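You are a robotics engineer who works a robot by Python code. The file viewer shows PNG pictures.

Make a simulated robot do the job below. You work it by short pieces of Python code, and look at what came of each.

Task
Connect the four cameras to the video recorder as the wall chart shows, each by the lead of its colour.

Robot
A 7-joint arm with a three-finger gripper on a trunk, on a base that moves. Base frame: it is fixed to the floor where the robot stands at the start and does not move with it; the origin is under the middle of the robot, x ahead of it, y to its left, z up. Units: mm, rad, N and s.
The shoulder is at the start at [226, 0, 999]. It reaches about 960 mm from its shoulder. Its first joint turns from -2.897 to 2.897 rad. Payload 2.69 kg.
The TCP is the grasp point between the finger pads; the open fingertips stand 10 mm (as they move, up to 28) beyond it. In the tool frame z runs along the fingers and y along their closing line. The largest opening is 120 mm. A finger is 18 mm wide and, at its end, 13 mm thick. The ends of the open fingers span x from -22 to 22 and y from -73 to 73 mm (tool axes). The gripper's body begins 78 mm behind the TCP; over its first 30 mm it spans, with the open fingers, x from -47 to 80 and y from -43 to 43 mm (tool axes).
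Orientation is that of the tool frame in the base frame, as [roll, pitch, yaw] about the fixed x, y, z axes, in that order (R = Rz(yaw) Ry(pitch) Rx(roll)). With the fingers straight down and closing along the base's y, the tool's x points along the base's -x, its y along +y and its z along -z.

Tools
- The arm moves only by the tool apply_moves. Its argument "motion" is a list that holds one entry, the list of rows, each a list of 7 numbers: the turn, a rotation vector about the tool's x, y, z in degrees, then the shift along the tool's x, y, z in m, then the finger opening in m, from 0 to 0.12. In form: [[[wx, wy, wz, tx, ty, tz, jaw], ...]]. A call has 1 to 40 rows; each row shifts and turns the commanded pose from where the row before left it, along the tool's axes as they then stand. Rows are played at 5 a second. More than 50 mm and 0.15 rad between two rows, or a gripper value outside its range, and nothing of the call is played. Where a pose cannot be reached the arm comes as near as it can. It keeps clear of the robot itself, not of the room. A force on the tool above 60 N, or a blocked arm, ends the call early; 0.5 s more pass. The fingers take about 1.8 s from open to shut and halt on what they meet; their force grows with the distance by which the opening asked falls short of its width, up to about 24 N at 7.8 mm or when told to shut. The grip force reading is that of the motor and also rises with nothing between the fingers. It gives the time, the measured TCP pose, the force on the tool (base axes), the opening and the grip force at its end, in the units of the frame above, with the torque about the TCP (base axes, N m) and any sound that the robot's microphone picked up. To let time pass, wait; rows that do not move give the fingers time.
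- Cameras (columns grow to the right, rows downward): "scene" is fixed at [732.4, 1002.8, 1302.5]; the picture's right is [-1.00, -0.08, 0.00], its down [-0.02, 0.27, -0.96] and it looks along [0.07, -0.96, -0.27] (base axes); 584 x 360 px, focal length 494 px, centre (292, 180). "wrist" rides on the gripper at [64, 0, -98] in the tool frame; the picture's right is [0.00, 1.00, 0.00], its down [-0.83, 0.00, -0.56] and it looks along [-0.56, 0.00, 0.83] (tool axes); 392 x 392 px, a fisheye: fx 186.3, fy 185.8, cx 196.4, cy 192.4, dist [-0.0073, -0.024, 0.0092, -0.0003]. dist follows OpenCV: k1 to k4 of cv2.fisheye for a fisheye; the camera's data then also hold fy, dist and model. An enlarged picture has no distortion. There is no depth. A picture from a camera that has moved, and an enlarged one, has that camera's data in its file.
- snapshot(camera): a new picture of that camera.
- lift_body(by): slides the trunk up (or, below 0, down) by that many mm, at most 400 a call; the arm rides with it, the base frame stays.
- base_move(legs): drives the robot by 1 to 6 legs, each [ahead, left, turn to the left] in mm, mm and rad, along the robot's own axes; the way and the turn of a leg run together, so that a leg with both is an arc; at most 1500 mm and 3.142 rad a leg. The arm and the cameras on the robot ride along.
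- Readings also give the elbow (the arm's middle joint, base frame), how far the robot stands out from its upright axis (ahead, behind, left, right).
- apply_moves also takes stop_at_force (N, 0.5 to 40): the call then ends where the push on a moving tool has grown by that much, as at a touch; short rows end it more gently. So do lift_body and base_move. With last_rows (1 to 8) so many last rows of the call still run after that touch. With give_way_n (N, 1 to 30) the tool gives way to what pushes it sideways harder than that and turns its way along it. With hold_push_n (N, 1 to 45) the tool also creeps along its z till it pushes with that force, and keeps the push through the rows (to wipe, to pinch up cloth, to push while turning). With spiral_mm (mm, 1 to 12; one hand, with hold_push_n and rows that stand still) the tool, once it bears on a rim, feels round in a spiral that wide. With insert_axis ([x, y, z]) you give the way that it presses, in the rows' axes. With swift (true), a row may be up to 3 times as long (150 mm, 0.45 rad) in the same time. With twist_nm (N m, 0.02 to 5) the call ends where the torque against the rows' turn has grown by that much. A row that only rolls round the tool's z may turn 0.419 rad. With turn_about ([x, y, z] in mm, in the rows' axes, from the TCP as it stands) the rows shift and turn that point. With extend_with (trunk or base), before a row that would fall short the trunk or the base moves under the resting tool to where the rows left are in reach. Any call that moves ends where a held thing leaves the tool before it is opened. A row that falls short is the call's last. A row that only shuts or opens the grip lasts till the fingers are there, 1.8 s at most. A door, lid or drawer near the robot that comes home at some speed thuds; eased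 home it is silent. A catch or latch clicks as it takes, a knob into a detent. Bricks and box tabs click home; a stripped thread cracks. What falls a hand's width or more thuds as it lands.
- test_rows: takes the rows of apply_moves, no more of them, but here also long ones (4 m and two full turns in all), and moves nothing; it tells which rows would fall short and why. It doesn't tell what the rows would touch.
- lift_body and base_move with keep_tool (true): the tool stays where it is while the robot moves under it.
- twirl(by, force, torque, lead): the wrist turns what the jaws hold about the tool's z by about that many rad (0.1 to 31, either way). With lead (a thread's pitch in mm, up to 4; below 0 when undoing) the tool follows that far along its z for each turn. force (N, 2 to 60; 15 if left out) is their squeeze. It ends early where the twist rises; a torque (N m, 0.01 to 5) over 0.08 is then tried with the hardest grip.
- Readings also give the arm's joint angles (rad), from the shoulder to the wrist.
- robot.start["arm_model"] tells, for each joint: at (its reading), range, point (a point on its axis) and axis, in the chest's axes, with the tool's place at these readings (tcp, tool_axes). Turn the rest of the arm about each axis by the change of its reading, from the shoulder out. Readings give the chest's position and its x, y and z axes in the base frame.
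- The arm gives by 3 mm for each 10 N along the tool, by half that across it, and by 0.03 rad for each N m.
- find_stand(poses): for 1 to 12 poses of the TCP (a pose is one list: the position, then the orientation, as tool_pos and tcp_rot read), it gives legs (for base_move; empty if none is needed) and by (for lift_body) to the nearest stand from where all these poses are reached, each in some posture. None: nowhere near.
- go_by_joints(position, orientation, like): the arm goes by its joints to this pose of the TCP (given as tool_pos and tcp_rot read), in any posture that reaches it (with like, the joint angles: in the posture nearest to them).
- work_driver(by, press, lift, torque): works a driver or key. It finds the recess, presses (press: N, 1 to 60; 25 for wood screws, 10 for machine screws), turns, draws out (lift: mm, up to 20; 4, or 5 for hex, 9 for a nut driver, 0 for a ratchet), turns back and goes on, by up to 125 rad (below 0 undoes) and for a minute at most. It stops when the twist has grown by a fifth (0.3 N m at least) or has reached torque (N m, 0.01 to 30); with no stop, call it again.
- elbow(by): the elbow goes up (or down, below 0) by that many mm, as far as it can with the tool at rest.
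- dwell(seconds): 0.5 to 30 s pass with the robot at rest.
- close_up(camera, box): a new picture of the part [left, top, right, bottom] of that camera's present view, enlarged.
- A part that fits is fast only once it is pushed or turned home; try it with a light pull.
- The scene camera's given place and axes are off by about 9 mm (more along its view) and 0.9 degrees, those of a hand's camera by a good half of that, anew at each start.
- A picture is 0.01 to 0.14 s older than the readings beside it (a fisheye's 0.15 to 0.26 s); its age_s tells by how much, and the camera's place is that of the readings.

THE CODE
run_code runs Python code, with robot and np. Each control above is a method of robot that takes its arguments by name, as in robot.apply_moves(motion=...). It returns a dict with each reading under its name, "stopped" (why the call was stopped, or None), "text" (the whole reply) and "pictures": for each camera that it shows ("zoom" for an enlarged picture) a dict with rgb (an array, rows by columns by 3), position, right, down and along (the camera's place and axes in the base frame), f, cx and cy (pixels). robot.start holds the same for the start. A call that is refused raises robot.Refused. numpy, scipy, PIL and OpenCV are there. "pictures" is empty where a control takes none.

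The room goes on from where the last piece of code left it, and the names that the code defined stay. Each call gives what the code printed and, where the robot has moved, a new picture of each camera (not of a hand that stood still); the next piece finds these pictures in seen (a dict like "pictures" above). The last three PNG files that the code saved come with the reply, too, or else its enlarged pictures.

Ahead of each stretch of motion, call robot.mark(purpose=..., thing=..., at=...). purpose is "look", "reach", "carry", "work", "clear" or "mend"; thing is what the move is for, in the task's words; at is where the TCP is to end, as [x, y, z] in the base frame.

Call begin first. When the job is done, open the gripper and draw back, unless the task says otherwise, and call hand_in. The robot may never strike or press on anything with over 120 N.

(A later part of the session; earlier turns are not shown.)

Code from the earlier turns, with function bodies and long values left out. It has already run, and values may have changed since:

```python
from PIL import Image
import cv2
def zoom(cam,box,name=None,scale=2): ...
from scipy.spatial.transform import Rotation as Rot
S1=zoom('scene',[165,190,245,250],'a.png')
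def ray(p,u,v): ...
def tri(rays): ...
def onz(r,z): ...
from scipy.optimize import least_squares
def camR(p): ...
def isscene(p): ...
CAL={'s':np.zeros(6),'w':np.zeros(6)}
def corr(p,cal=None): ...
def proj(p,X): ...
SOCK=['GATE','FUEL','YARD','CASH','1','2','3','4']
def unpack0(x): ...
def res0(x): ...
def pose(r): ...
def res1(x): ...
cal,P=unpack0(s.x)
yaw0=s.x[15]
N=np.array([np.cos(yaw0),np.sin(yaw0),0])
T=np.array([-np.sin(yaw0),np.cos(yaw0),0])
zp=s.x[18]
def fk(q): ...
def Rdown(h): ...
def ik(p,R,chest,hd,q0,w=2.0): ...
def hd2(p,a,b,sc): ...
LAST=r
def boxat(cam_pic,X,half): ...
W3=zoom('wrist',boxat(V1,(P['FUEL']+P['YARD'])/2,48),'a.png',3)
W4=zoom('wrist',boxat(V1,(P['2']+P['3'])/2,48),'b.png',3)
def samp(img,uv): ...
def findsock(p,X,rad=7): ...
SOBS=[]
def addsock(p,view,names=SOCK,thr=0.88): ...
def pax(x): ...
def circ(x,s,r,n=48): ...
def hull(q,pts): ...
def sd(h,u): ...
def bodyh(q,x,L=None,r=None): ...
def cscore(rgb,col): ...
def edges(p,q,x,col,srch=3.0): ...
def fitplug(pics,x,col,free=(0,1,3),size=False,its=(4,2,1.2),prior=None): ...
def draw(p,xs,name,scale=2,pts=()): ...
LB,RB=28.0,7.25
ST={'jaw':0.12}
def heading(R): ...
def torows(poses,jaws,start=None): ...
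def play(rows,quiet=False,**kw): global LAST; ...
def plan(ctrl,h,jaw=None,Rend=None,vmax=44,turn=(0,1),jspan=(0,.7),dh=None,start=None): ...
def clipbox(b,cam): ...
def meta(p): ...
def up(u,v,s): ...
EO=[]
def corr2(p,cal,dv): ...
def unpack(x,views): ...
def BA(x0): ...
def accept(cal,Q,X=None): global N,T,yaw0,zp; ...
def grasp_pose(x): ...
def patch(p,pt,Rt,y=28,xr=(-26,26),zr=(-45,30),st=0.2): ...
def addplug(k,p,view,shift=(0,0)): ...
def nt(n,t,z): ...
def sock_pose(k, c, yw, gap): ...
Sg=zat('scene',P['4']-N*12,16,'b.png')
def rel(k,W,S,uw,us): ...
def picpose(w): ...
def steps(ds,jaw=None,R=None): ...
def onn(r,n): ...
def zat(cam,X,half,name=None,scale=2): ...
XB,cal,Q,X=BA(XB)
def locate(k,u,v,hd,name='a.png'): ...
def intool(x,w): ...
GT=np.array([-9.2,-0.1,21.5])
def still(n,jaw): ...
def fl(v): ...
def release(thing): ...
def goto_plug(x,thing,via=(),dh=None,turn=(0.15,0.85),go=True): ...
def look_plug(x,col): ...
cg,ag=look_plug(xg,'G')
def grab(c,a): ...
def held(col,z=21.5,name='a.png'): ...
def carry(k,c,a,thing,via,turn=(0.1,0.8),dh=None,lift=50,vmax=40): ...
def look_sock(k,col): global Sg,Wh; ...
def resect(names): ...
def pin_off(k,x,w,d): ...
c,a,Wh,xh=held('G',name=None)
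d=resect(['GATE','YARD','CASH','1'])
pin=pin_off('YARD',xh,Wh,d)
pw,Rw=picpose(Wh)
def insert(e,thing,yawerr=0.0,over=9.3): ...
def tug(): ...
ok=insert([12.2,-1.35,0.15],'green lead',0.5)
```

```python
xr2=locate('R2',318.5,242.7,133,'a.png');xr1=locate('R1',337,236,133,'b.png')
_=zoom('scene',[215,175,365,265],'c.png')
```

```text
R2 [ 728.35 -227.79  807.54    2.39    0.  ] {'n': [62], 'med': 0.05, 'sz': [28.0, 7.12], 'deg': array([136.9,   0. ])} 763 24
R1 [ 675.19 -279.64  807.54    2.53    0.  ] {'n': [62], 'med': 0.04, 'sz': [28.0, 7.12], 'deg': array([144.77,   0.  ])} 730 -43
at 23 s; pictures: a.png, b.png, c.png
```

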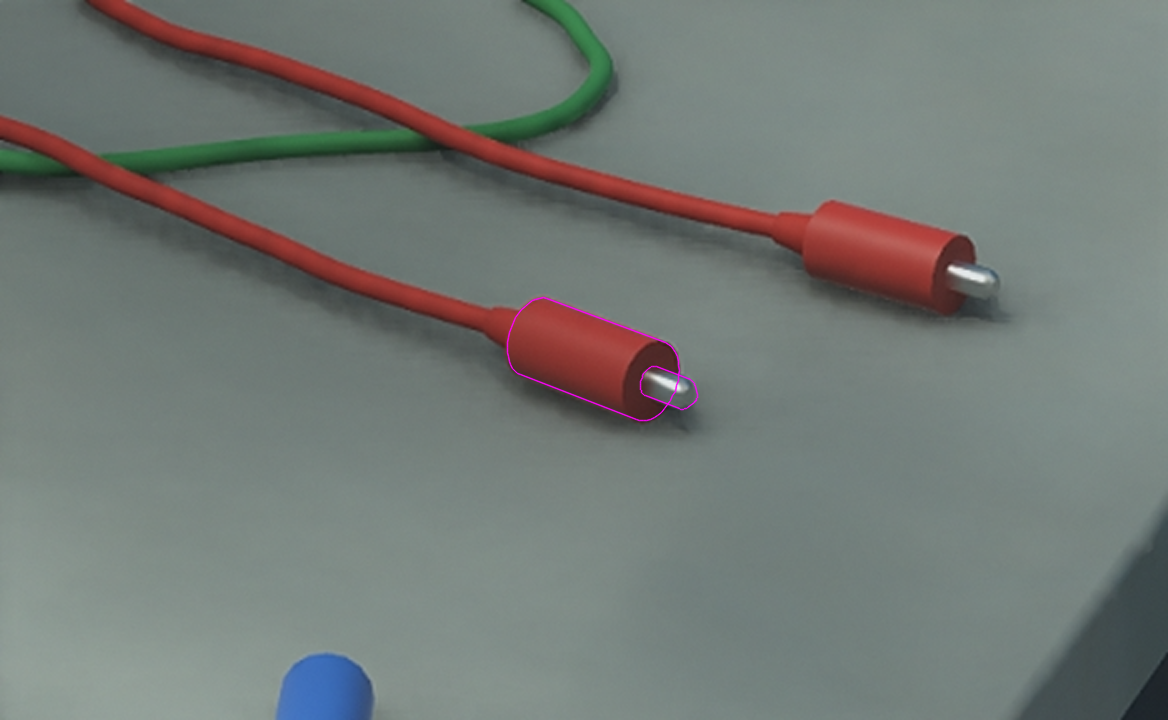

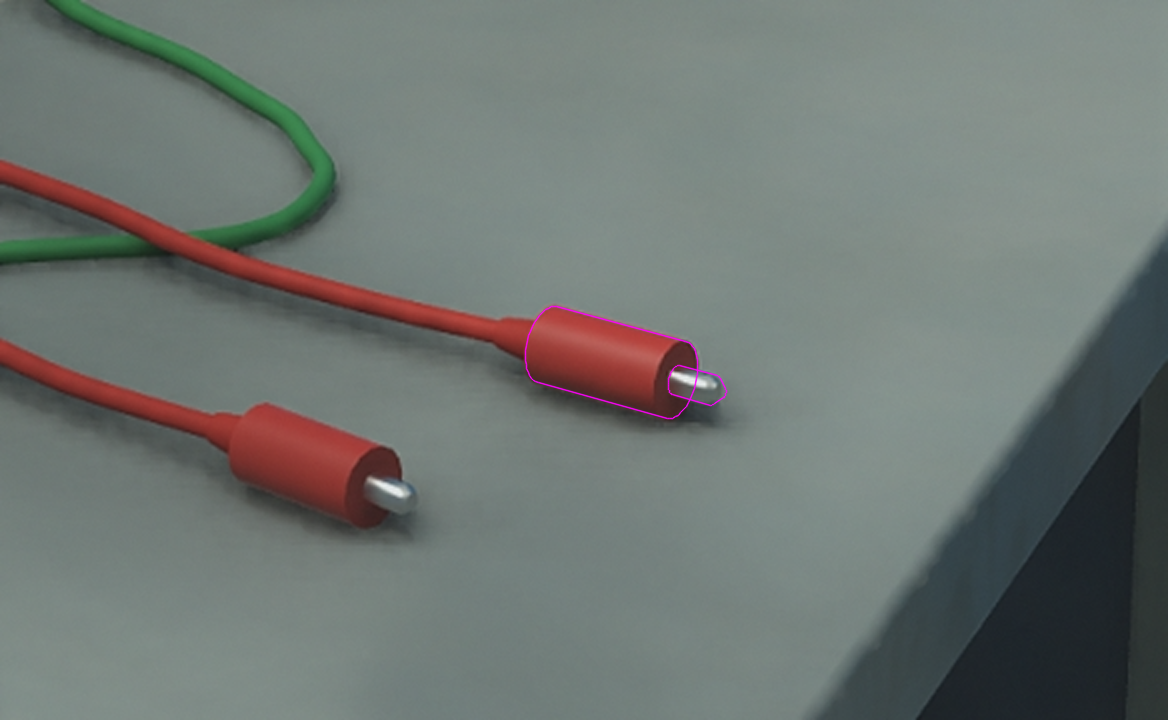

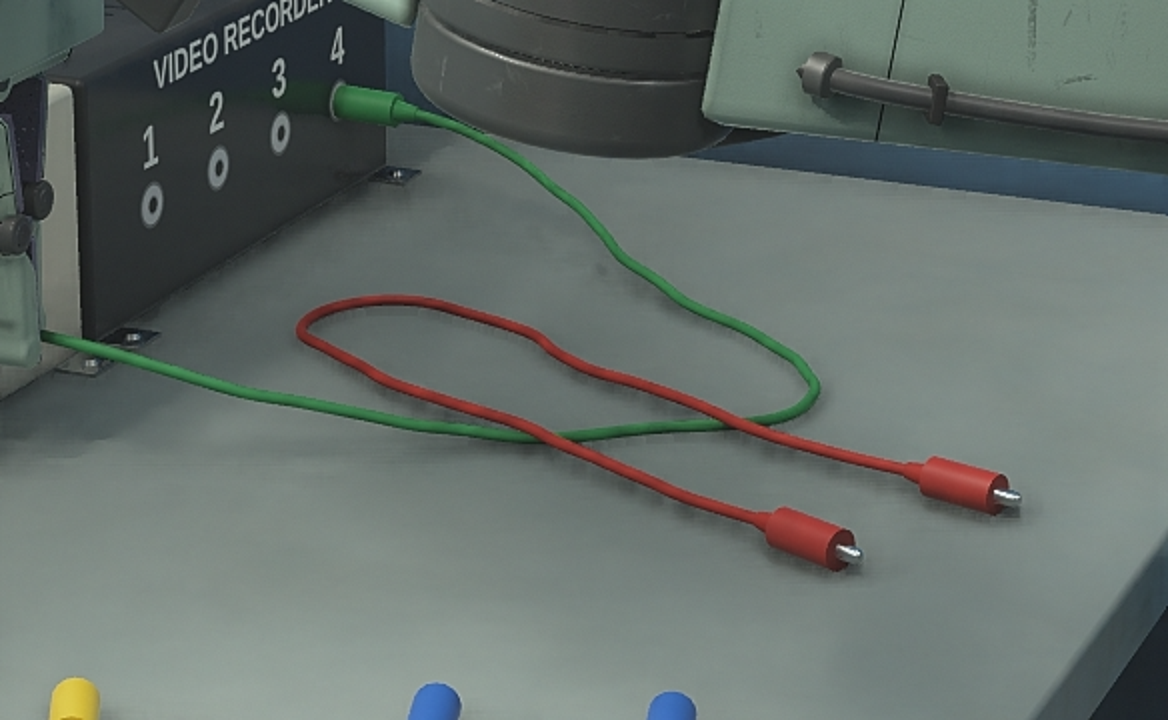

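```python
release('green lead')
r=goto_plug(xr2,'red lead',turn=(0.12,0.88))
cg,ag=look_plug(xr2,'R')
```

```text
t 24.5 pos [1023.7 -315.4  865.7] nt 1070.5 38.1 hd -17.91 z-ax [0.37 0.22] F(n,t,z) [-0.47 -0.16  0.5 ] w 32.4 0.0 stop None
   > mean force: [-0.09, 0.51, 0.2]
   > joints allow a turn about the tool's z of: [0.349, -5.585]
26 every row is in reach [ 734.99 -234.15  829.04]
t 29.8 pos [ 731.8 -234.4  835.9] nt 768.2 18.8 hd 136.4 z-ax [-0.42 -0.28] F(n,t,z) [0.28 0.1  0.6 ] w 32.4 0.0 stop None
   q [-1.223, 1.831, 1.422, 2.421, 1.281, 1.468, -0.763] elbow [680.8, 122.7, 1099.2] chest z 999.8
   > mean force: [0.42, -0.45, -0.13]
   > joints allow a turn about the tool's z of: [3.84, -1.745]
plug [ 728.75 -227.83  808.32    2.39    0.  ] [69] 0.08 in tool [-8.47 -2.31 29.12] [ 0.4  -0.05] pic-read [ 1.75 -0.72  1.55]
   size [28.    7.22]
at 30 s; pictures: scene, wrist, a.png
```

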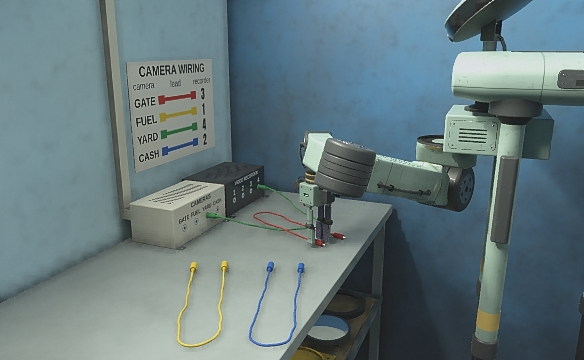

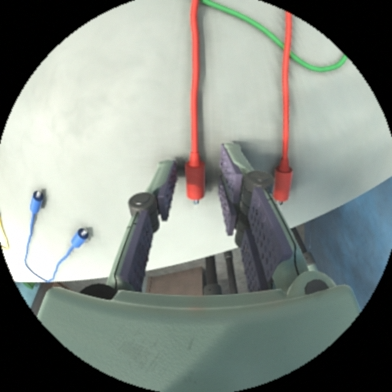

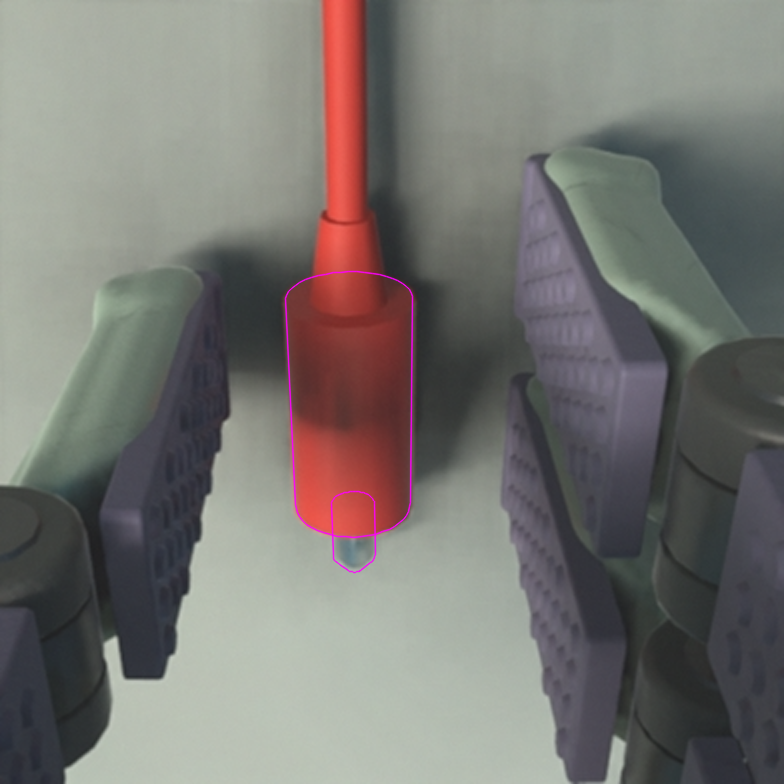

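```python
REF={k:zat('scene',P[k]-N*12,20) for k in SOCK}
TOPA=zoom('scene',[128,165,228,226]);TOPB=zoom('scene',[175,150,275,211])
for k in ('YARD','4'):
    x,i=fitplug([REF[k]],np.r_[P[k]-N*14,yaw0,0],'G',its=(2,1));print(k,(x[:3]-P[k])@N,(x[:3]-P[k])@T,i)
grab(cg+[0.35,0,-0.6],ag)
c,a,_,_=held('R',name=None)
assert 13<LAST['gripper_width']<17
carry('GATE',c,a,'red lead',lambda tg:[nt(840,130,890),nt(985,tg@T+3,tg[2]+8)],turn=(0.06,0.88))
c,a,Wh,xh=held('R');Sg=zat('scene',P['GATE']-N*12,16,'b.png')
d=resect(['GATE','FUEL','CASH','1']);pin=pin_off('GATE',xh,Wh,d);print(np.degrees(xh[3]-yaw0)+d[5])
```

```text
YARD -13.12011733590828 -1.368161898693562 {'n': [69], 'med': 0.12, 'sz': [28.0, 7.12], 'deg': array([-15.42,   0.  ])}
4 -15.771251467175931 3.100170113027589 {'n': [69], 'med': 0.21, 'sz': [28.0, 7.12], 'deg': array([-24.38,   0.  ])}
t 30.7 pos [ 735.6 -232.4  830.6] nt 771.1 21.9 hd 137.03 z-ax [-0.42 -0.2 ] F(n,t,z) [1.57 0.65 0.4 ] w 14.6 23.8 stop None
   > joints allow a turn about the tool's z of: [3.84, -1.92]
held [-8.97 -0.36 21.5 ] [-0.35  0.  ] [66] 0.06 size [28.07  7.02]
26 every row is in reach [1044.42 -204.61  866.01]
t 36.0 pos [1044.3 -206.6  866.6] nt 1054.3 147.6 hd -18.83 z-ax [0.34 0.1 ] F(n,t,z) [-0.    0.32 -0.8 ] w 14.6 23.8 stop None
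   q [-0.845, 1.689, 1.452, 1.302, 1.492, 1.716, 2.681] elbow [768.2, 20.0, 1047.9] chest z 999.6
   > mean force: [0.31, -0.05, -0.32]
   > joints allow a turn about the tool's z of: [0.175, -5.76]
held [-8.94 -0.07 21.5 ] [-1.    0.01] [68] 0.12 size [28.24  6.84]
   GATE 0.979 [-0.1   4.42]   FUEL 0.985 [1.15 4.26]   CASH 0.987 [3.25 3.9 ]   1 0.983 [4.89 3.53]
  resect [-2.09  0.77 -1.67 -0.07  0.07  0.08] [ 0.01 -0.02 -0.02 -0.02  0.02 -0.   -0.01  0.03]
pin->hole [10.73  1.77 -0.76]
-0.3538829130999066
at 36 s; pictures: scene, wrist, a.png, b.png
```

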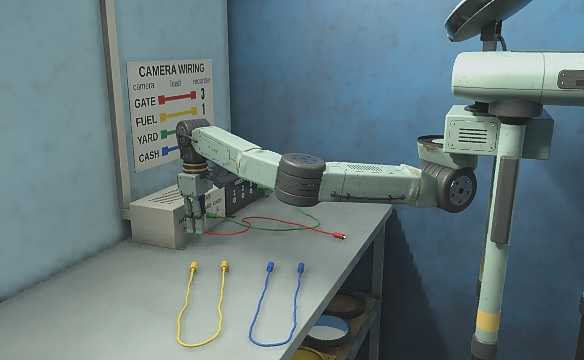

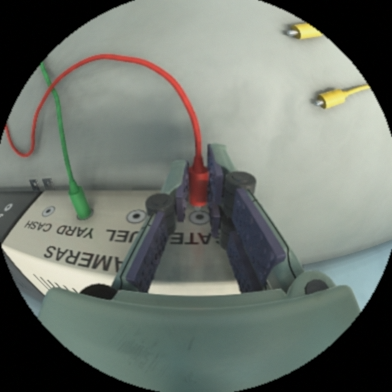

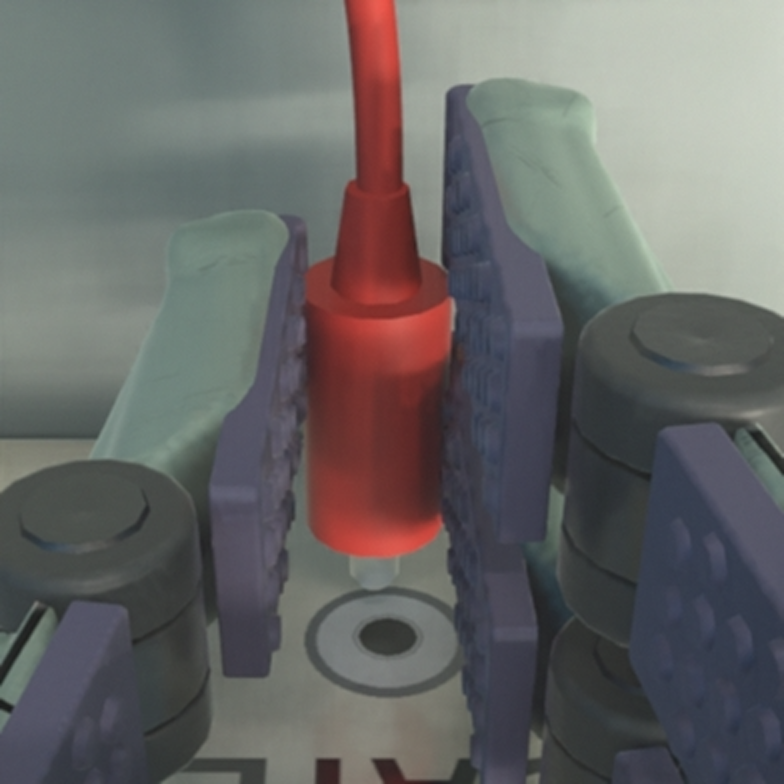

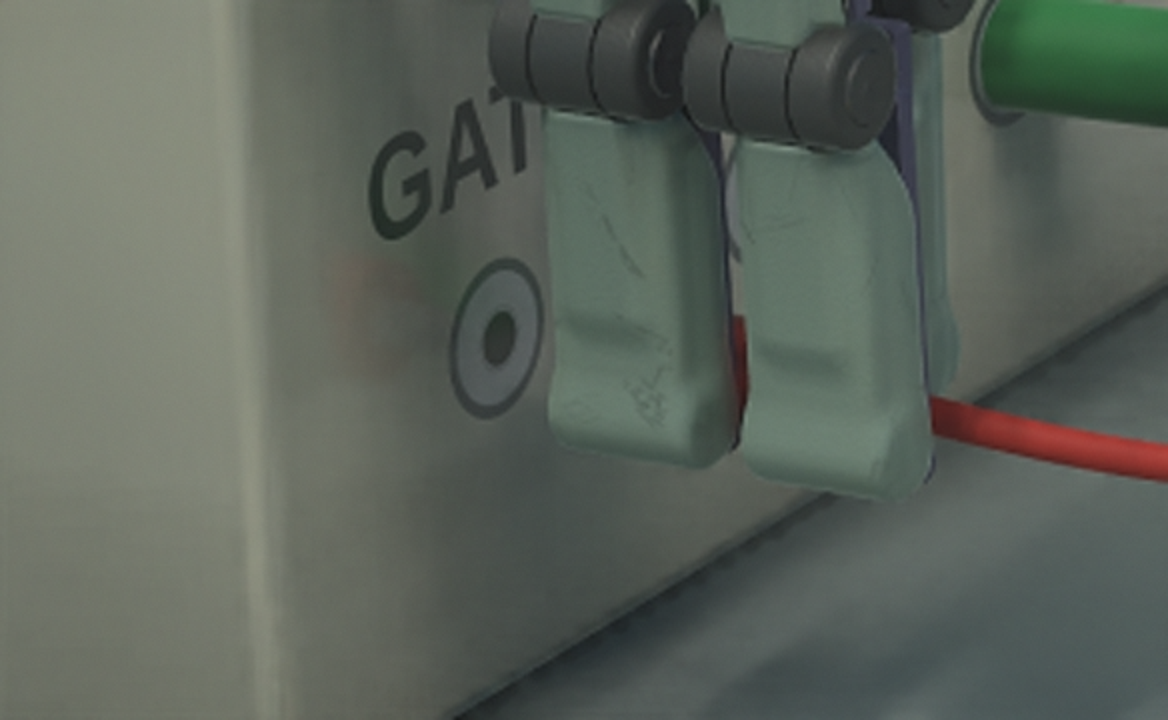

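```python
def world(x,w,d):
    o=corr(w)['position'];y=x.copy();y[:3]=Rot.from_rotvec(np.radians(d[3:])).apply(x[:3]-o)+o+d[:3];y[3]+=np.radians(d[5]);return y
xw=world(xh,Wh,d);q=corr(Sg);ppm=q['f']/((xw[:3]-q['position'])@q['along'])
print(sd(bodyh(q,xw),up(738,316,2)[None])/ppm,findsock(Sg,P['GATE'])[1:])
pw,Rw=picpose(Wh)
draw(Sg,[xw],'a.png',2,[pin,P['GATE']]+[pw+d[:3]+Rw@[x,7.45+11,27] for x in (-22,-4,4,22)])
```

```text
[-1.56] (0.976601243019104, array([-0.29, -0.09]))
at 36 s; pictures: a.png
```

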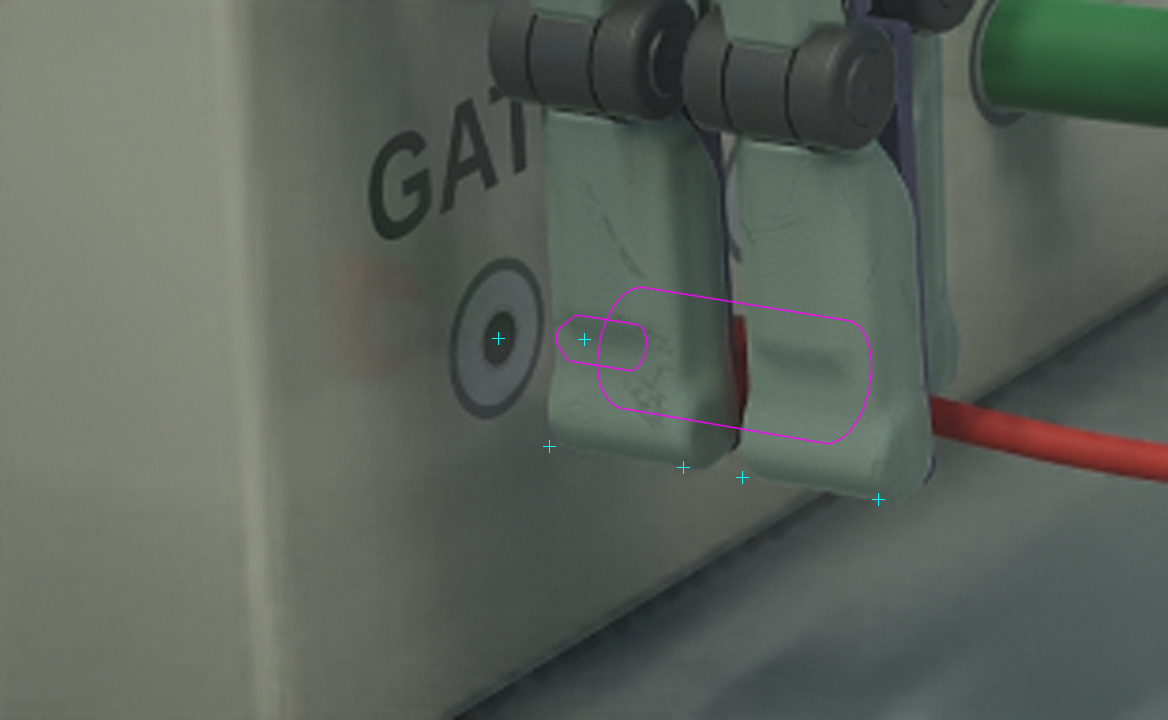

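```python
c,a,Wh,xh=held('R',z=23.1,name=None);pin=pin_off('GATE',xh,Wh,d);e=P['GATE']-pin
ok=insert([e@N,e@T,e[2]],'red lead')
if ok: tug()
Wi=zoom('wrist',[150,135,250,235],'a.png')
_=zoom('scene',[195,175,365,265],'c.png')
```

```text
held [-10.16  -0.11  23.1 ] [-1.06  0.01] [68] 0.12 size [28.62  6.93]
pin->hole [9.51 1.81 0.84]
t 38.2 pos [1061.4 -209.4  867. ] nt 1071.3 150.6 hd -18.88 z-ax [-0.39  0.29] F(n,t,z) [-9.03 -0.81  0.5 ] w 14.6 23.5 stop None
   > joints allow a turn about the tool's z of: [0.175, -5.76]
   > heard: snap
t 39.1 pos [1061.1 -209.4  866.5] nt 1071.0 150.5 hd -18.77 z-ax [0.61 0.01] F(n,t,z) [ 3.21 -1.    0.4 ] w 14.6 24.4 stop None
   > mean force: [2.86, -2.41, 1.0]
   > joints allow a turn about the tool's z of: [0.175, -5.76]
back 4.933819775078232 pull 3.4926129860142114 -1.3376675707831505 1.0
at 39 s; pictures: scene, wrist, a.png, c.png
```

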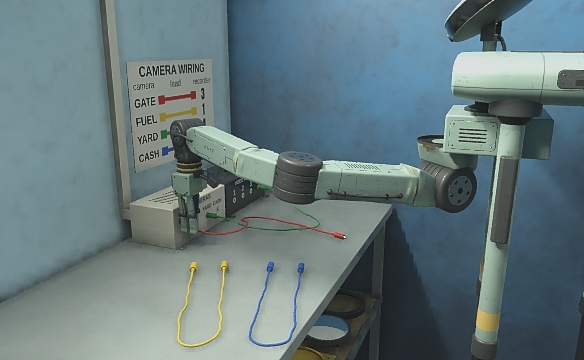

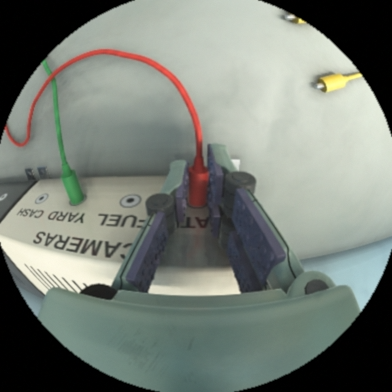

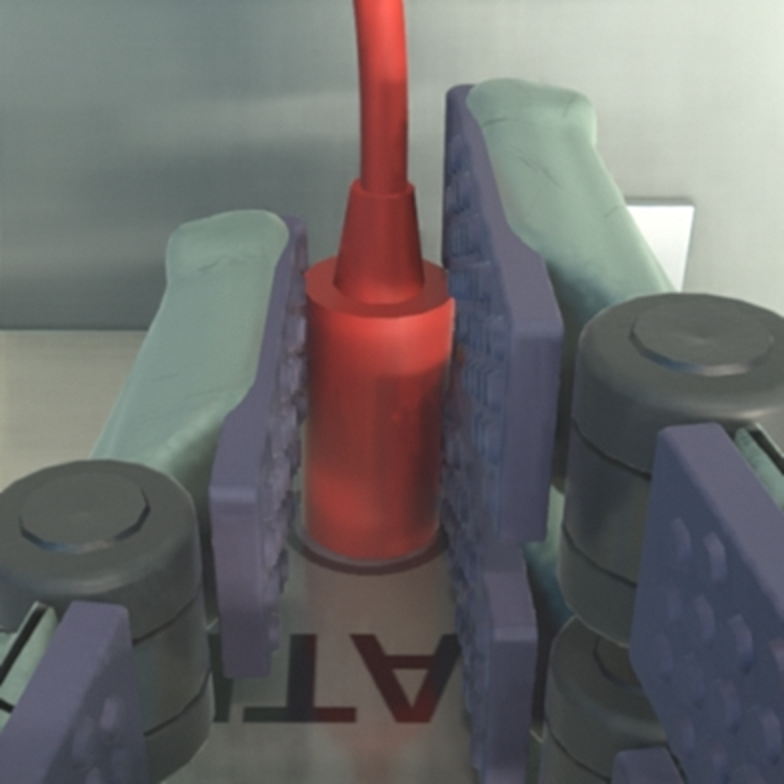

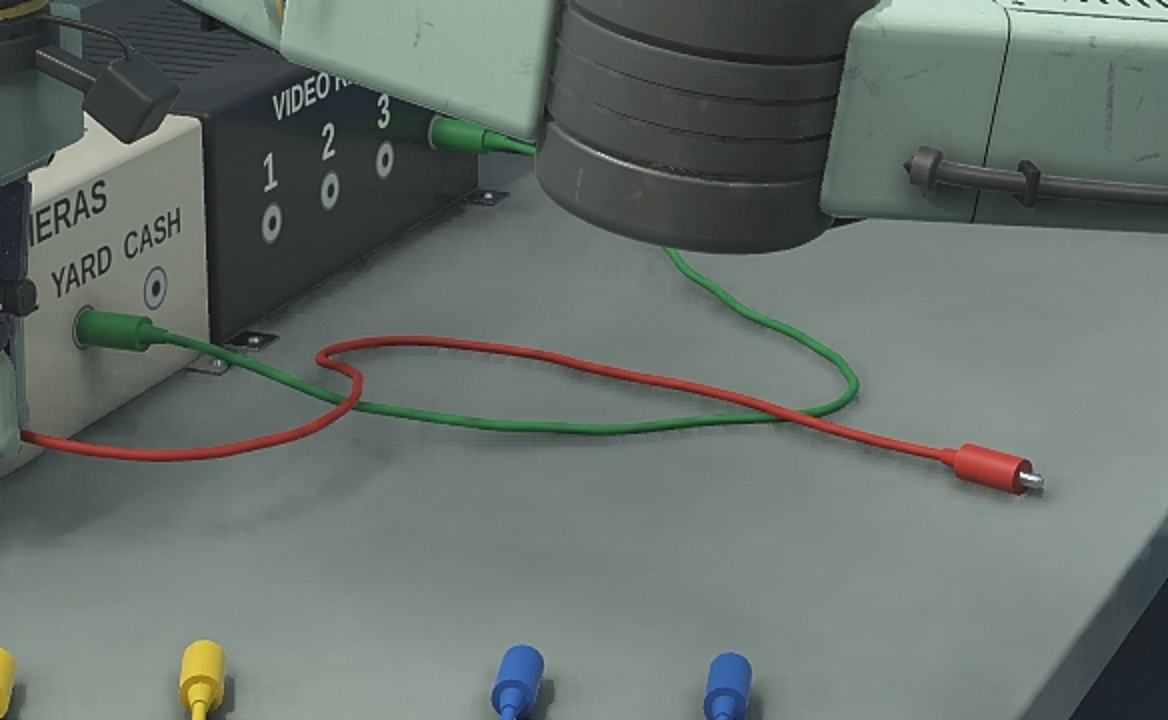

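```python
GT=np.array([9.6,-0.1,21.8])
def grasp_pose(x):
    R=Rdown(x[3]+np.pi);return x[:3]-R@GT,R
def intool(x,w):
    p,R=picpose(w);a=R.T@pax(x)
    return R.T@(x[:3]-p),np.degrees([np.arctan2(-a[1],a[0]),-np.arcsin(a[2])])
def goto_plug(x,thing,via=(),dh=None,turn=(0.15,0.85),go=True):
    p,R=pose(LAST);g,_=grasp_pose(x)
    rows=plan([p-N*8+[0,0,55]]+list(via)+[g+[0,0,75],g+[0,0,4]],x[3]+np.pi,turn=turn,dh=dh,start=(p-N*1.5,R))+still(2,ST['jaw'])
    t=robot.test_rows(motion=[rows])['text'];print(len(rows),t,g)
    if 'every row is in reach' not in t or not go: return None
    robot.mark(purpose='reach',thing=thing,at=fl(g))
    return play(rows)
def look_plug(x,col):
    w=zoom('wrist',[144,105,254,215])
    pw,Rw=picpose(w);pr,Rr=pose(LAST)
    x=x.copy();x[2]=zp+(pw[2]-pr[2])*0.7
    x2,i=fitplug([w],x,col,its=(5,3,2,1.2,1));c,a=intool(x2,w);print('plug',x2,i['n'],i['med'],'in tool',c,a,'pic-read',pw-pr)
    x3,i=fitplug([w],x2,col,size=True,its=(1.2,1));print('   size',i['sz'])
    draw(w,[x2],'a.png',2);return c,a[0]
def held(col,z=21.8,name='a.png'):
    w=zoom('wrist',[150,110,250,210]);p,R=picpose(w)
    x=np.r_[p+R@[GT[0],GT[1],z],heading(R)+np.pi,np.arcsin(R[2,0])]
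    x,i=fitplug([w],x,col,its=(3,2,1.2,1));c,a=intool(x,w)
    print('held',c,a,i['n'],i['med'],'size',fitplug([w],x,col,size=True,its=(1.2,1))[1]['sz'])
    if name: draw(w,[x],name,2)
    return c,a[0],w,x
def sock_pose(k,c,yw,gap):
    h=yaw0+np.pi-np.radians(yw);R=Rdown(h)
    return P[k]-N*(LB/2+9+gap)-R@c,h
xr1=locate('R1',339.5,236,145,'b.png')
release('red lead')
r=goto_plug(xr1,'red lead')
if r: cg,ag=look_plug(xr1,'R')
```

```text
R1 [ 673.05 -282.02  807.54    2.51    0.  ] {'n': [62], 'med': 0.03, 'sz': [28.0, 7.12], 'deg': array([144.07,   0.  ])} 728 -45
t 39.9 pos [1058.9 -208.7  865.2] nt 1068.7 150.4 hd -18.77 z-ax [-0.01 -0.02] F(n,t,z) [ 0.26 -0.76 -0.5 ] w 32.3 0.1 stop None
   > mean force: [1.21, -0.49, 0.22]
   > joints allow a turn about the tool's z of: [0.175, -5.76]
14 every row is in reach [ 680.89 -287.57  829.34]
t 42.8 pos [ 681.9 -286.7  834.3] nt 738.2 -47.0 hd -35.79 z-ax [0.23 0.02] F(n,t,z) [0.06 0.44 0.  ] w 32.3 0.1 stop None
   q [-1.012, 1.772, 1.381, 2.492, 1.302, 1.525, 1.953] elbow [734.4, 69.9, 1077.2] chest z 998.9
   > mean force: [-0.44, -0.32, -0.21]
   > joints allow a turn about the tool's z of: [1.047, -5.061]
plug [ 671.46 -281.65  808.91    2.52    0.  ] [63] 0.04 in tool [11.69 -1.98 27.33] [0.06 0.05] pic-read [ 0.17 -0.17  1.95]
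   size [27.99  7.18]
at 43 s; pictures: scene, wrist, b.png, a.png
```

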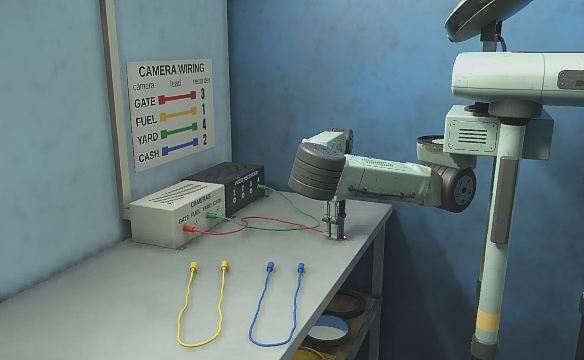

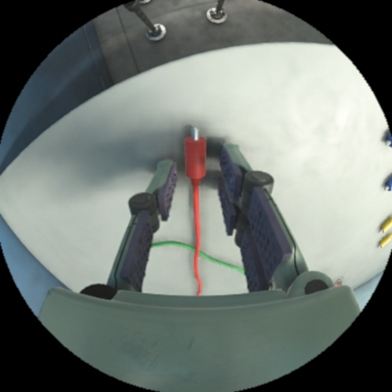

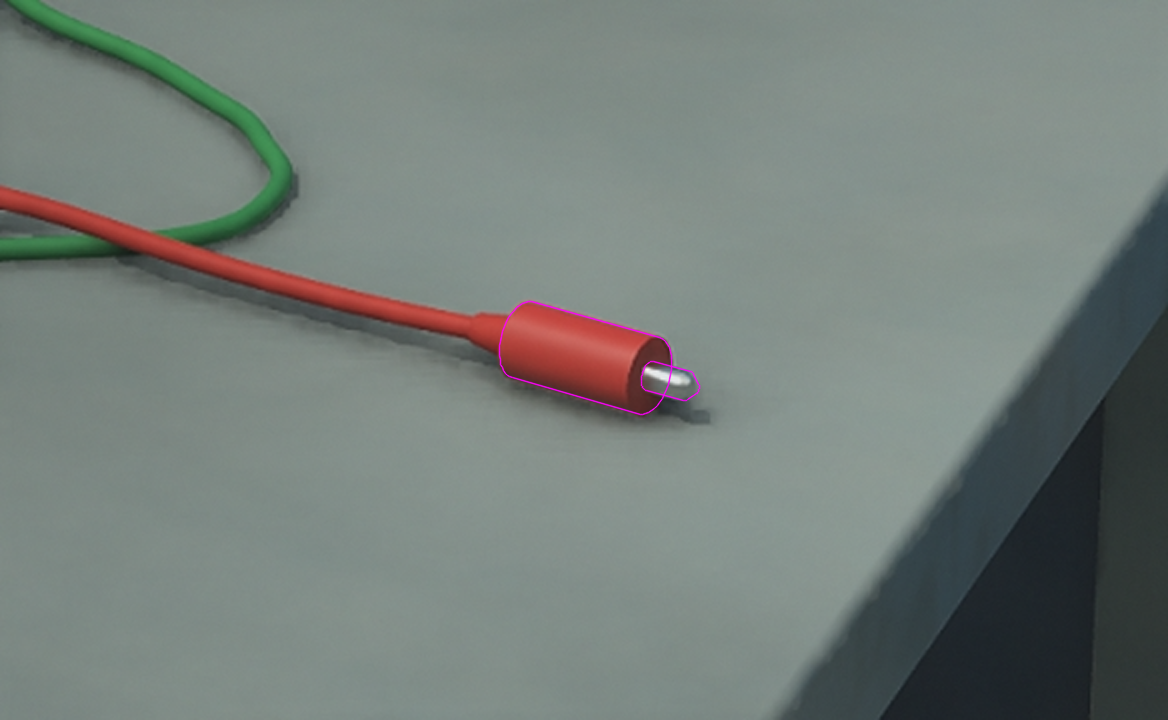

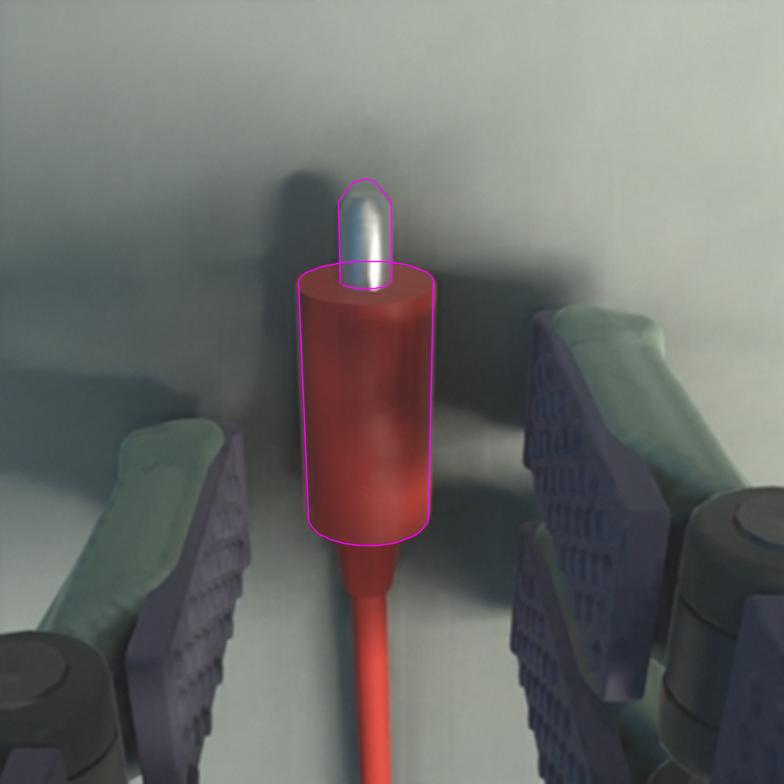

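```python
grab(cg,ag)
c,a,_,_=held('R',name=None)
assert 13<LAST['gripper_width']<17
h=yaw0+np.pi-np.radians(a);dh=(h-heading(pose(LAST)[1]))%(2*np.pi);print(np.degrees(dh))
carry('3',c,a,'red lead',lambda tg:[nt(775,-190,890),nt(880,-250,885),nt(990,tg@T,tg[2]+6)],turn=(0.06,0.85),dh=dh)
Sg=zat('scene',P['3']-N*12,16,'b.png')
Wh=zoom('wrist',[120,50,280,210],'a.png',3)
```

```text
t 43.7 pos [ 680.  -288.1  829.6] nt 736.9 -48.9 hd -35.79 z-ax [0.23 0.02] F(n,t,z) [-0.21 -0.6  -0.8 ] w 13.9 23.8 stop None
   > joints allow a turn about the tool's z of: [1.047, -5.061]
held [ 9.69 -0.01 21.8 ] [0.49 0.  ] [54] 0.06 size [27.95  7.1 ]
196.13865483444584
31 every row is in reach [ 919.1  -563.3   866.31]
t 50.1 pos [ 917.6 -561.9  865.7] nt 1051.2 -229.6 hd 160.06 z-ax [-0.07 -0.01] F(n,t,z) [-0.25 -0.19 -0.3 ] w 14.4 23.9 stop None
   q [-0.12, 1.854, 1.744, 1.084, 1.239, 1.557, -0.909] elbow [773.3, -230.9, 1094.3] chest z 999.8
   > mean force: [0.14, -0.15, 0.15]
   > joints allow a turn about the tool's z of: [3.84, -2.094]
at 50 s; pictures: scene, wrist, b.png, a.png
```

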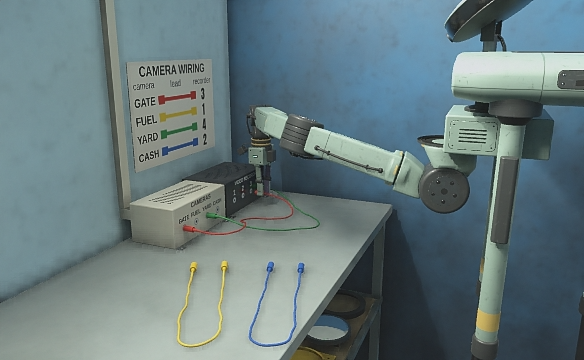

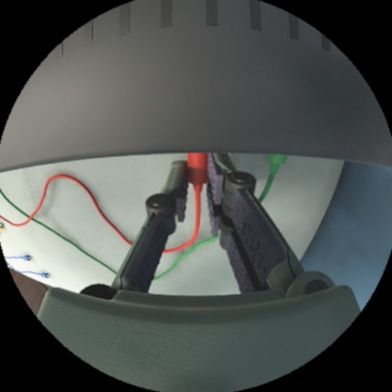

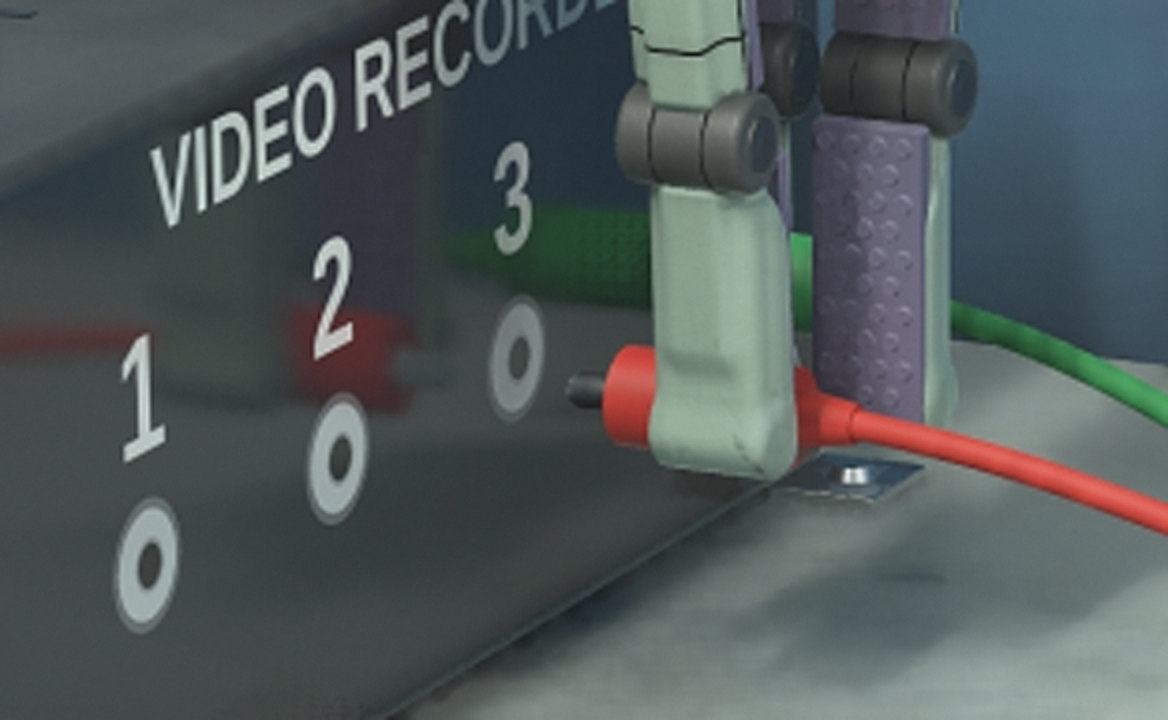

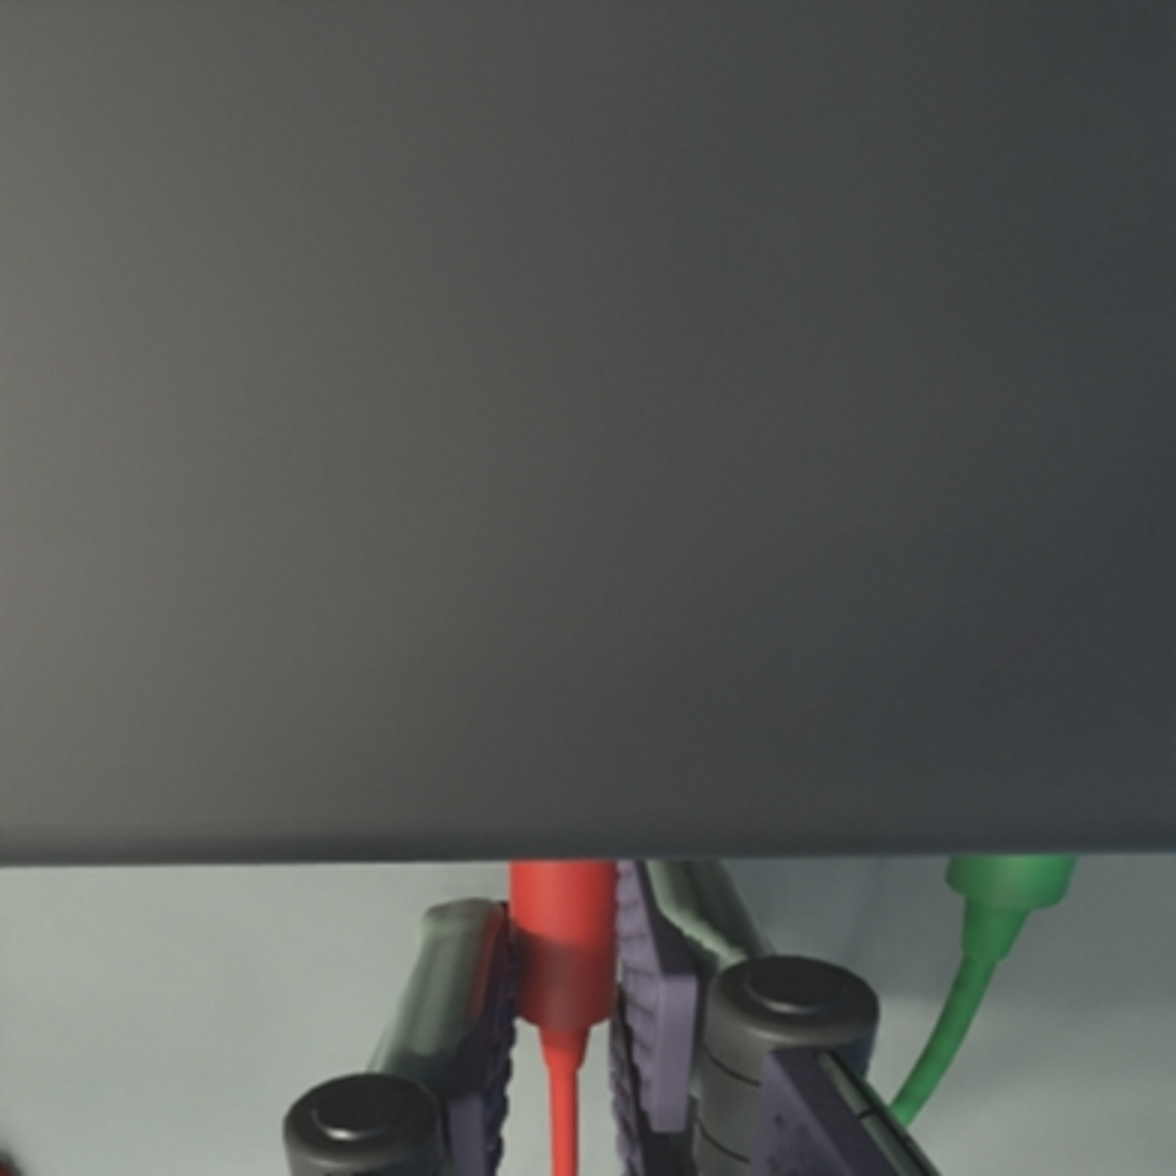

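```python
views=sorted({o[-1] for o in SOBS+EO if o[-1]!='s'});dv=unpack(XB,views)[4]
q3=corr2(W3,CAL,dv[1]);q4=corr2(W4,CAL,dv[1])
zs=[]
for a_,b_ in (((174,163),(918,815)),((209,148),(868,815)),((240,133),(819,814))):
    X,e=tri([ray(corr(S1),*up(*a_,2)),ray(q3,*up(*b_,3))]);print(X@N,X@T,X[2],e);zs.append(X[2])
ZT=np.mean(zs);NF=P['GATE']@N
def toprect(p,q,t0,t1,n0,n1,z=None,st=0.2):
    A,B=np.meshgrid(np.arange(t0,t1,st),np.arange(n0,n1,st));X=A.reshape(-1,1)*T+B.reshape(-1,1)*N+[0,0,z or ZT]
    return samp(p['rgb'].astype(float).mean(2),proj(q,X)).reshape(A.shape),A[0],B[:,0]
from scipy.signal import find_peaks
from scipy.ndimage import gaussian_filter1d
SL={}
for nm,p,q,tc in (('A',W3,q3,(P['FUEL']+P['YARD'])@T/2),('B',W4,q4,(P['2']+P['3'])@T/2)):
    im,tt,nn=toprect(p,q,tc-100,tc+100,NF+20,NF+90)
    pr=im[(nn>NF+55)].mean(0);pr=gaussian_filter1d(pr,25)-gaussian_filter1d(pr,4);pk=find_peaks(pr,height=pr.max()*.45,distance=30)[0]
    co=np.polyfit(np.arange(len(pk))-(len(pk)-1)/2,tt[pk],1)
    dn=(im[:,pk].mean(1)-im[:,pk[:-1]+28].mean(1));ne=nn[np.gradient(gaussian_filter1d(dn,4)).argmin()]
    print(nm,len(pk),co,tc,ne-NF);SL[nm]=(co[0],co[1],ne)
Wt=zoom('wrist',[110,8,290,75],'a.png',3);print(meta(Wt))
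V=robot.snapshot(camera='wrist')['pictures']['wrist']
im,tt,nn=toprect(V,corr(V),P['3']@T-90,P['3']@T+120,NF-10,NF+70)
Image.fromarray(np.clip((im-40)*2,0,255).astype(np.uint8)).save('b.png')
```

```text
1128.632500310535 154.86978386203188 909.4737071605621 [0.1414585061396951, 0.14145850613991232]
1128.3552721773917 142.71893246806866 909.5614415693533 [0.3413607291860025, 0.34136072918574945]
1128.4368537132966 131.0418794632628 909.5137823798756 [0.21227947951569856, 0.2122794795156784]
A 16 [11.92 65.65] 65.76746680513936 35.00000000000341
B 16 [  11.92 -202.42] -202.63455252917146 39.60000000000446
{'position': array([ 980.5, -583.3,  963.6]), 'right': array([-0.34, -0.94,  0.  ]), 'down': array([-0.78,  0.28,  0.56]), 'along': array([-0.53,  0.19, -0.83]), 'f': 91.4, 'cx': 195.8, 'cy': 195.8, 'age_s': 0.206}
at 50 s; pictures: a.png, b.png
```

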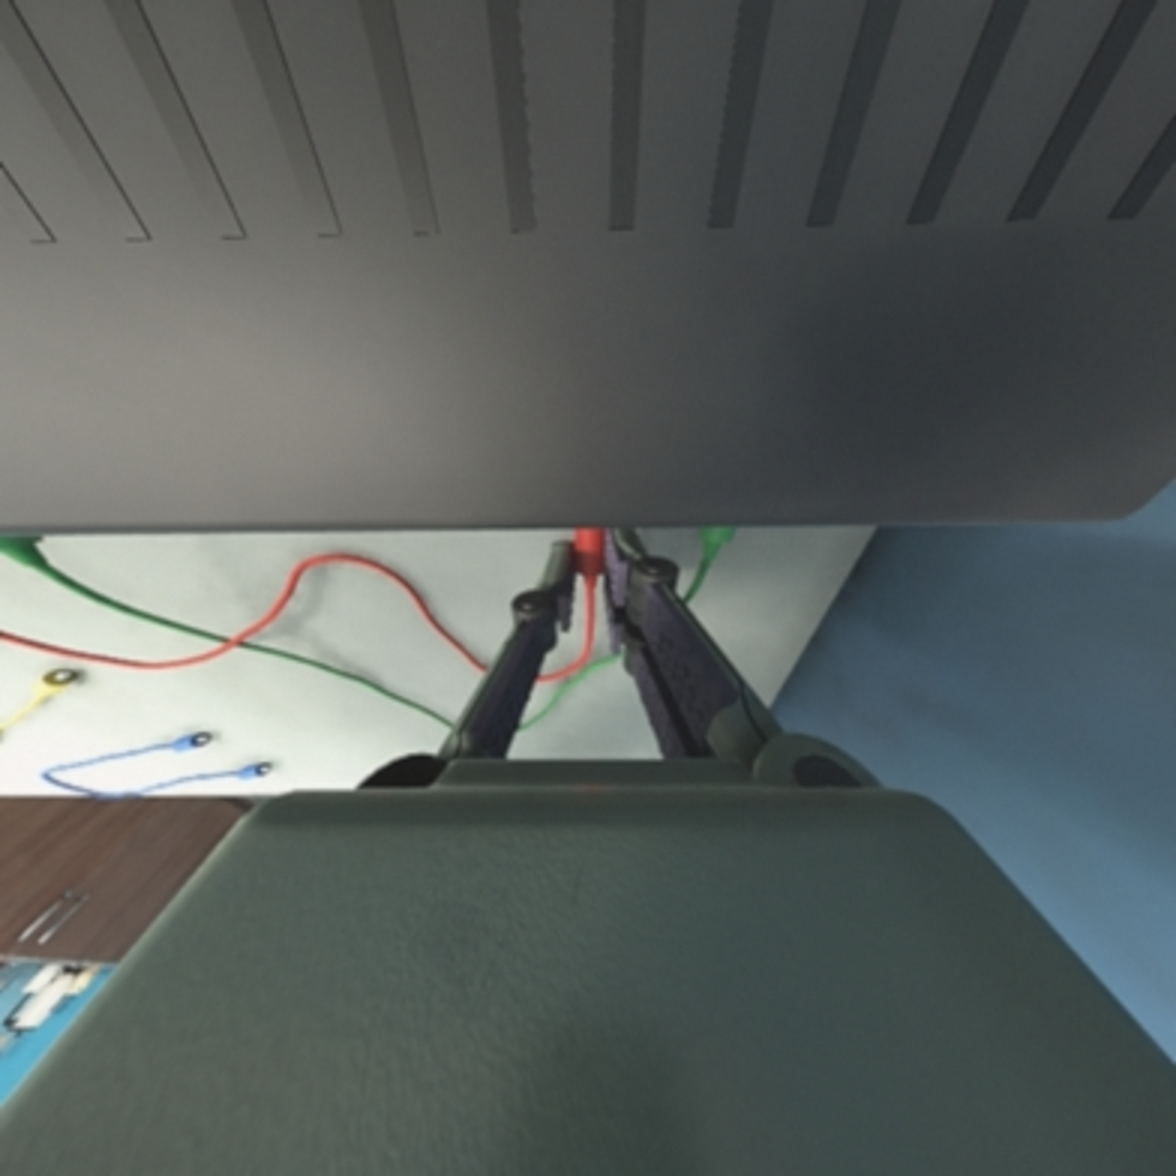

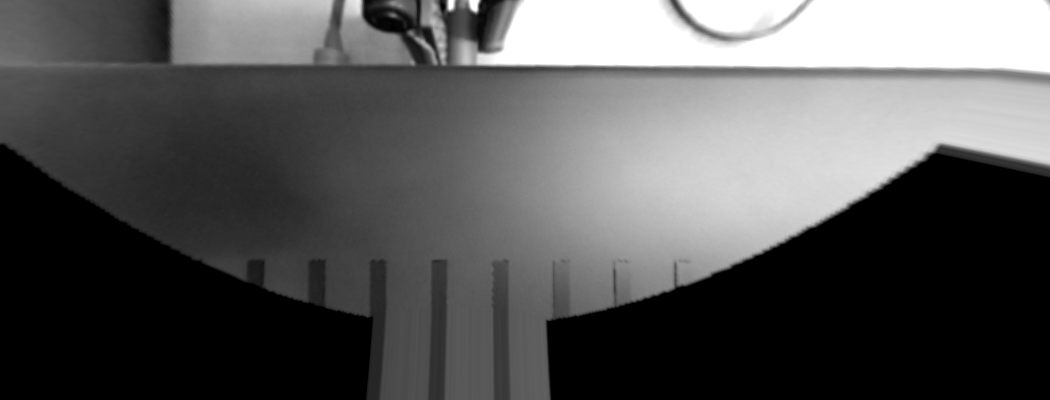

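```python
def resect_top(w,uvs,box):
    pitch,tc,ne=SL[box];tc=((P['FUEL']+P['YARD']) if box=='A' else (P['2']+P['3']))@T/2
    X=np.array([onz(ray(corr(w),*uv),ZT) for uv in uvs]);f=(X@T-tc)/pitch-0.5
    m=np.abs(X@T-w['position']@T).argmin();idx=np.round(f[m])-(np.arange(len(f))-m);print('idx resid',f-idx)
    Y=np.array([nt(ne,tc+(i+.5)*pitch,ZT) for i in idx])
    def g(d): return np.r_[((proj(corr2(w,CAL,d),Y)-uvs)/0.3).ravel(),d/[2,2,2,.15,.15,.15]]
    s=least_squares(g,np.zeros(6));print('resect',s.x,np.abs(s.fun[:-6]).max());return s.x
def pin_rev(k,c,a,w,d,S,us):
    p,R=picpose(w);x=world(np.r_[p+R@c,heading(R)+np.pi+np.radians(a),np.arcsin(R[2,0])],w,d)
    pin=x[:3]+pax(x)*(LB/2+6.8);e=P[k]-pin;print('wrist only',np.array([e@N,e@T,e[2]]),'yaw err',np.degrees(x[3]-yaw0))
    q=corr(S);uv,sc,off=findsock(S,P[k]);sh=proj(q,P[k])[0]-uv if sc>0.93 else 0
    o,dd=ray(q,*(us+sh));pin2=o+dd*((pin-o)@T)/(dd@T);e=P[k]-pin2;e=np.array([e@N,e@T,e[2]]);print('with scene',e,sc,off)
    return e,np.degrees(x[3]-yaw0),x
uvs=np.array([up(*u,3) for u in [(43,241),(138,239),(233,237),(329,236),(426,234),(523,232),(622,230),(720,227),(820,225),(920,223),(1021,220),(1122,218)]])
d=resect_top(Wt,uvs,'B')
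c2,a2,Wh,xh=held('R',name='b.png')
e,ye,xw=pin_rev('3',c,a,Wt,d,Sg,up(583,389,2))
xs,i=fitplug([Sg],xw,'R',free=(0,2,4),its=(3,2,1));print(xs-xw,i)
draw(Sg,[xw],'a.png')
```

```text
idx resid [ 0.12  0.1   0.08  0.06  0.03  0.01 -0.03 -0.05 -0.09 -0.12 -0.15 -0.18]
resect [-1.81  0.65 -1.47  0.13 -0.03  0.18] 0.9038676992376793
held [ 9.74 -0.46 21.8 ] [-0.82 -0.  ] [35] 0.14 size [23.7   6.89]
wrist only [11.78 -1.87  2.12] yaw err 360.1469404544476
with scene [11.48 -1.87  2.97] 0.9717926979064941 [-0.28 -0.31]
[ 0.24  0.   -1.08  0.    0.  ] {'n': [27], 'med': 0.08, 'sz': [28.0, 7.12], 'deg': array([340.98,   0.08])}
at 50 s; pictures: b.png, a.png
```

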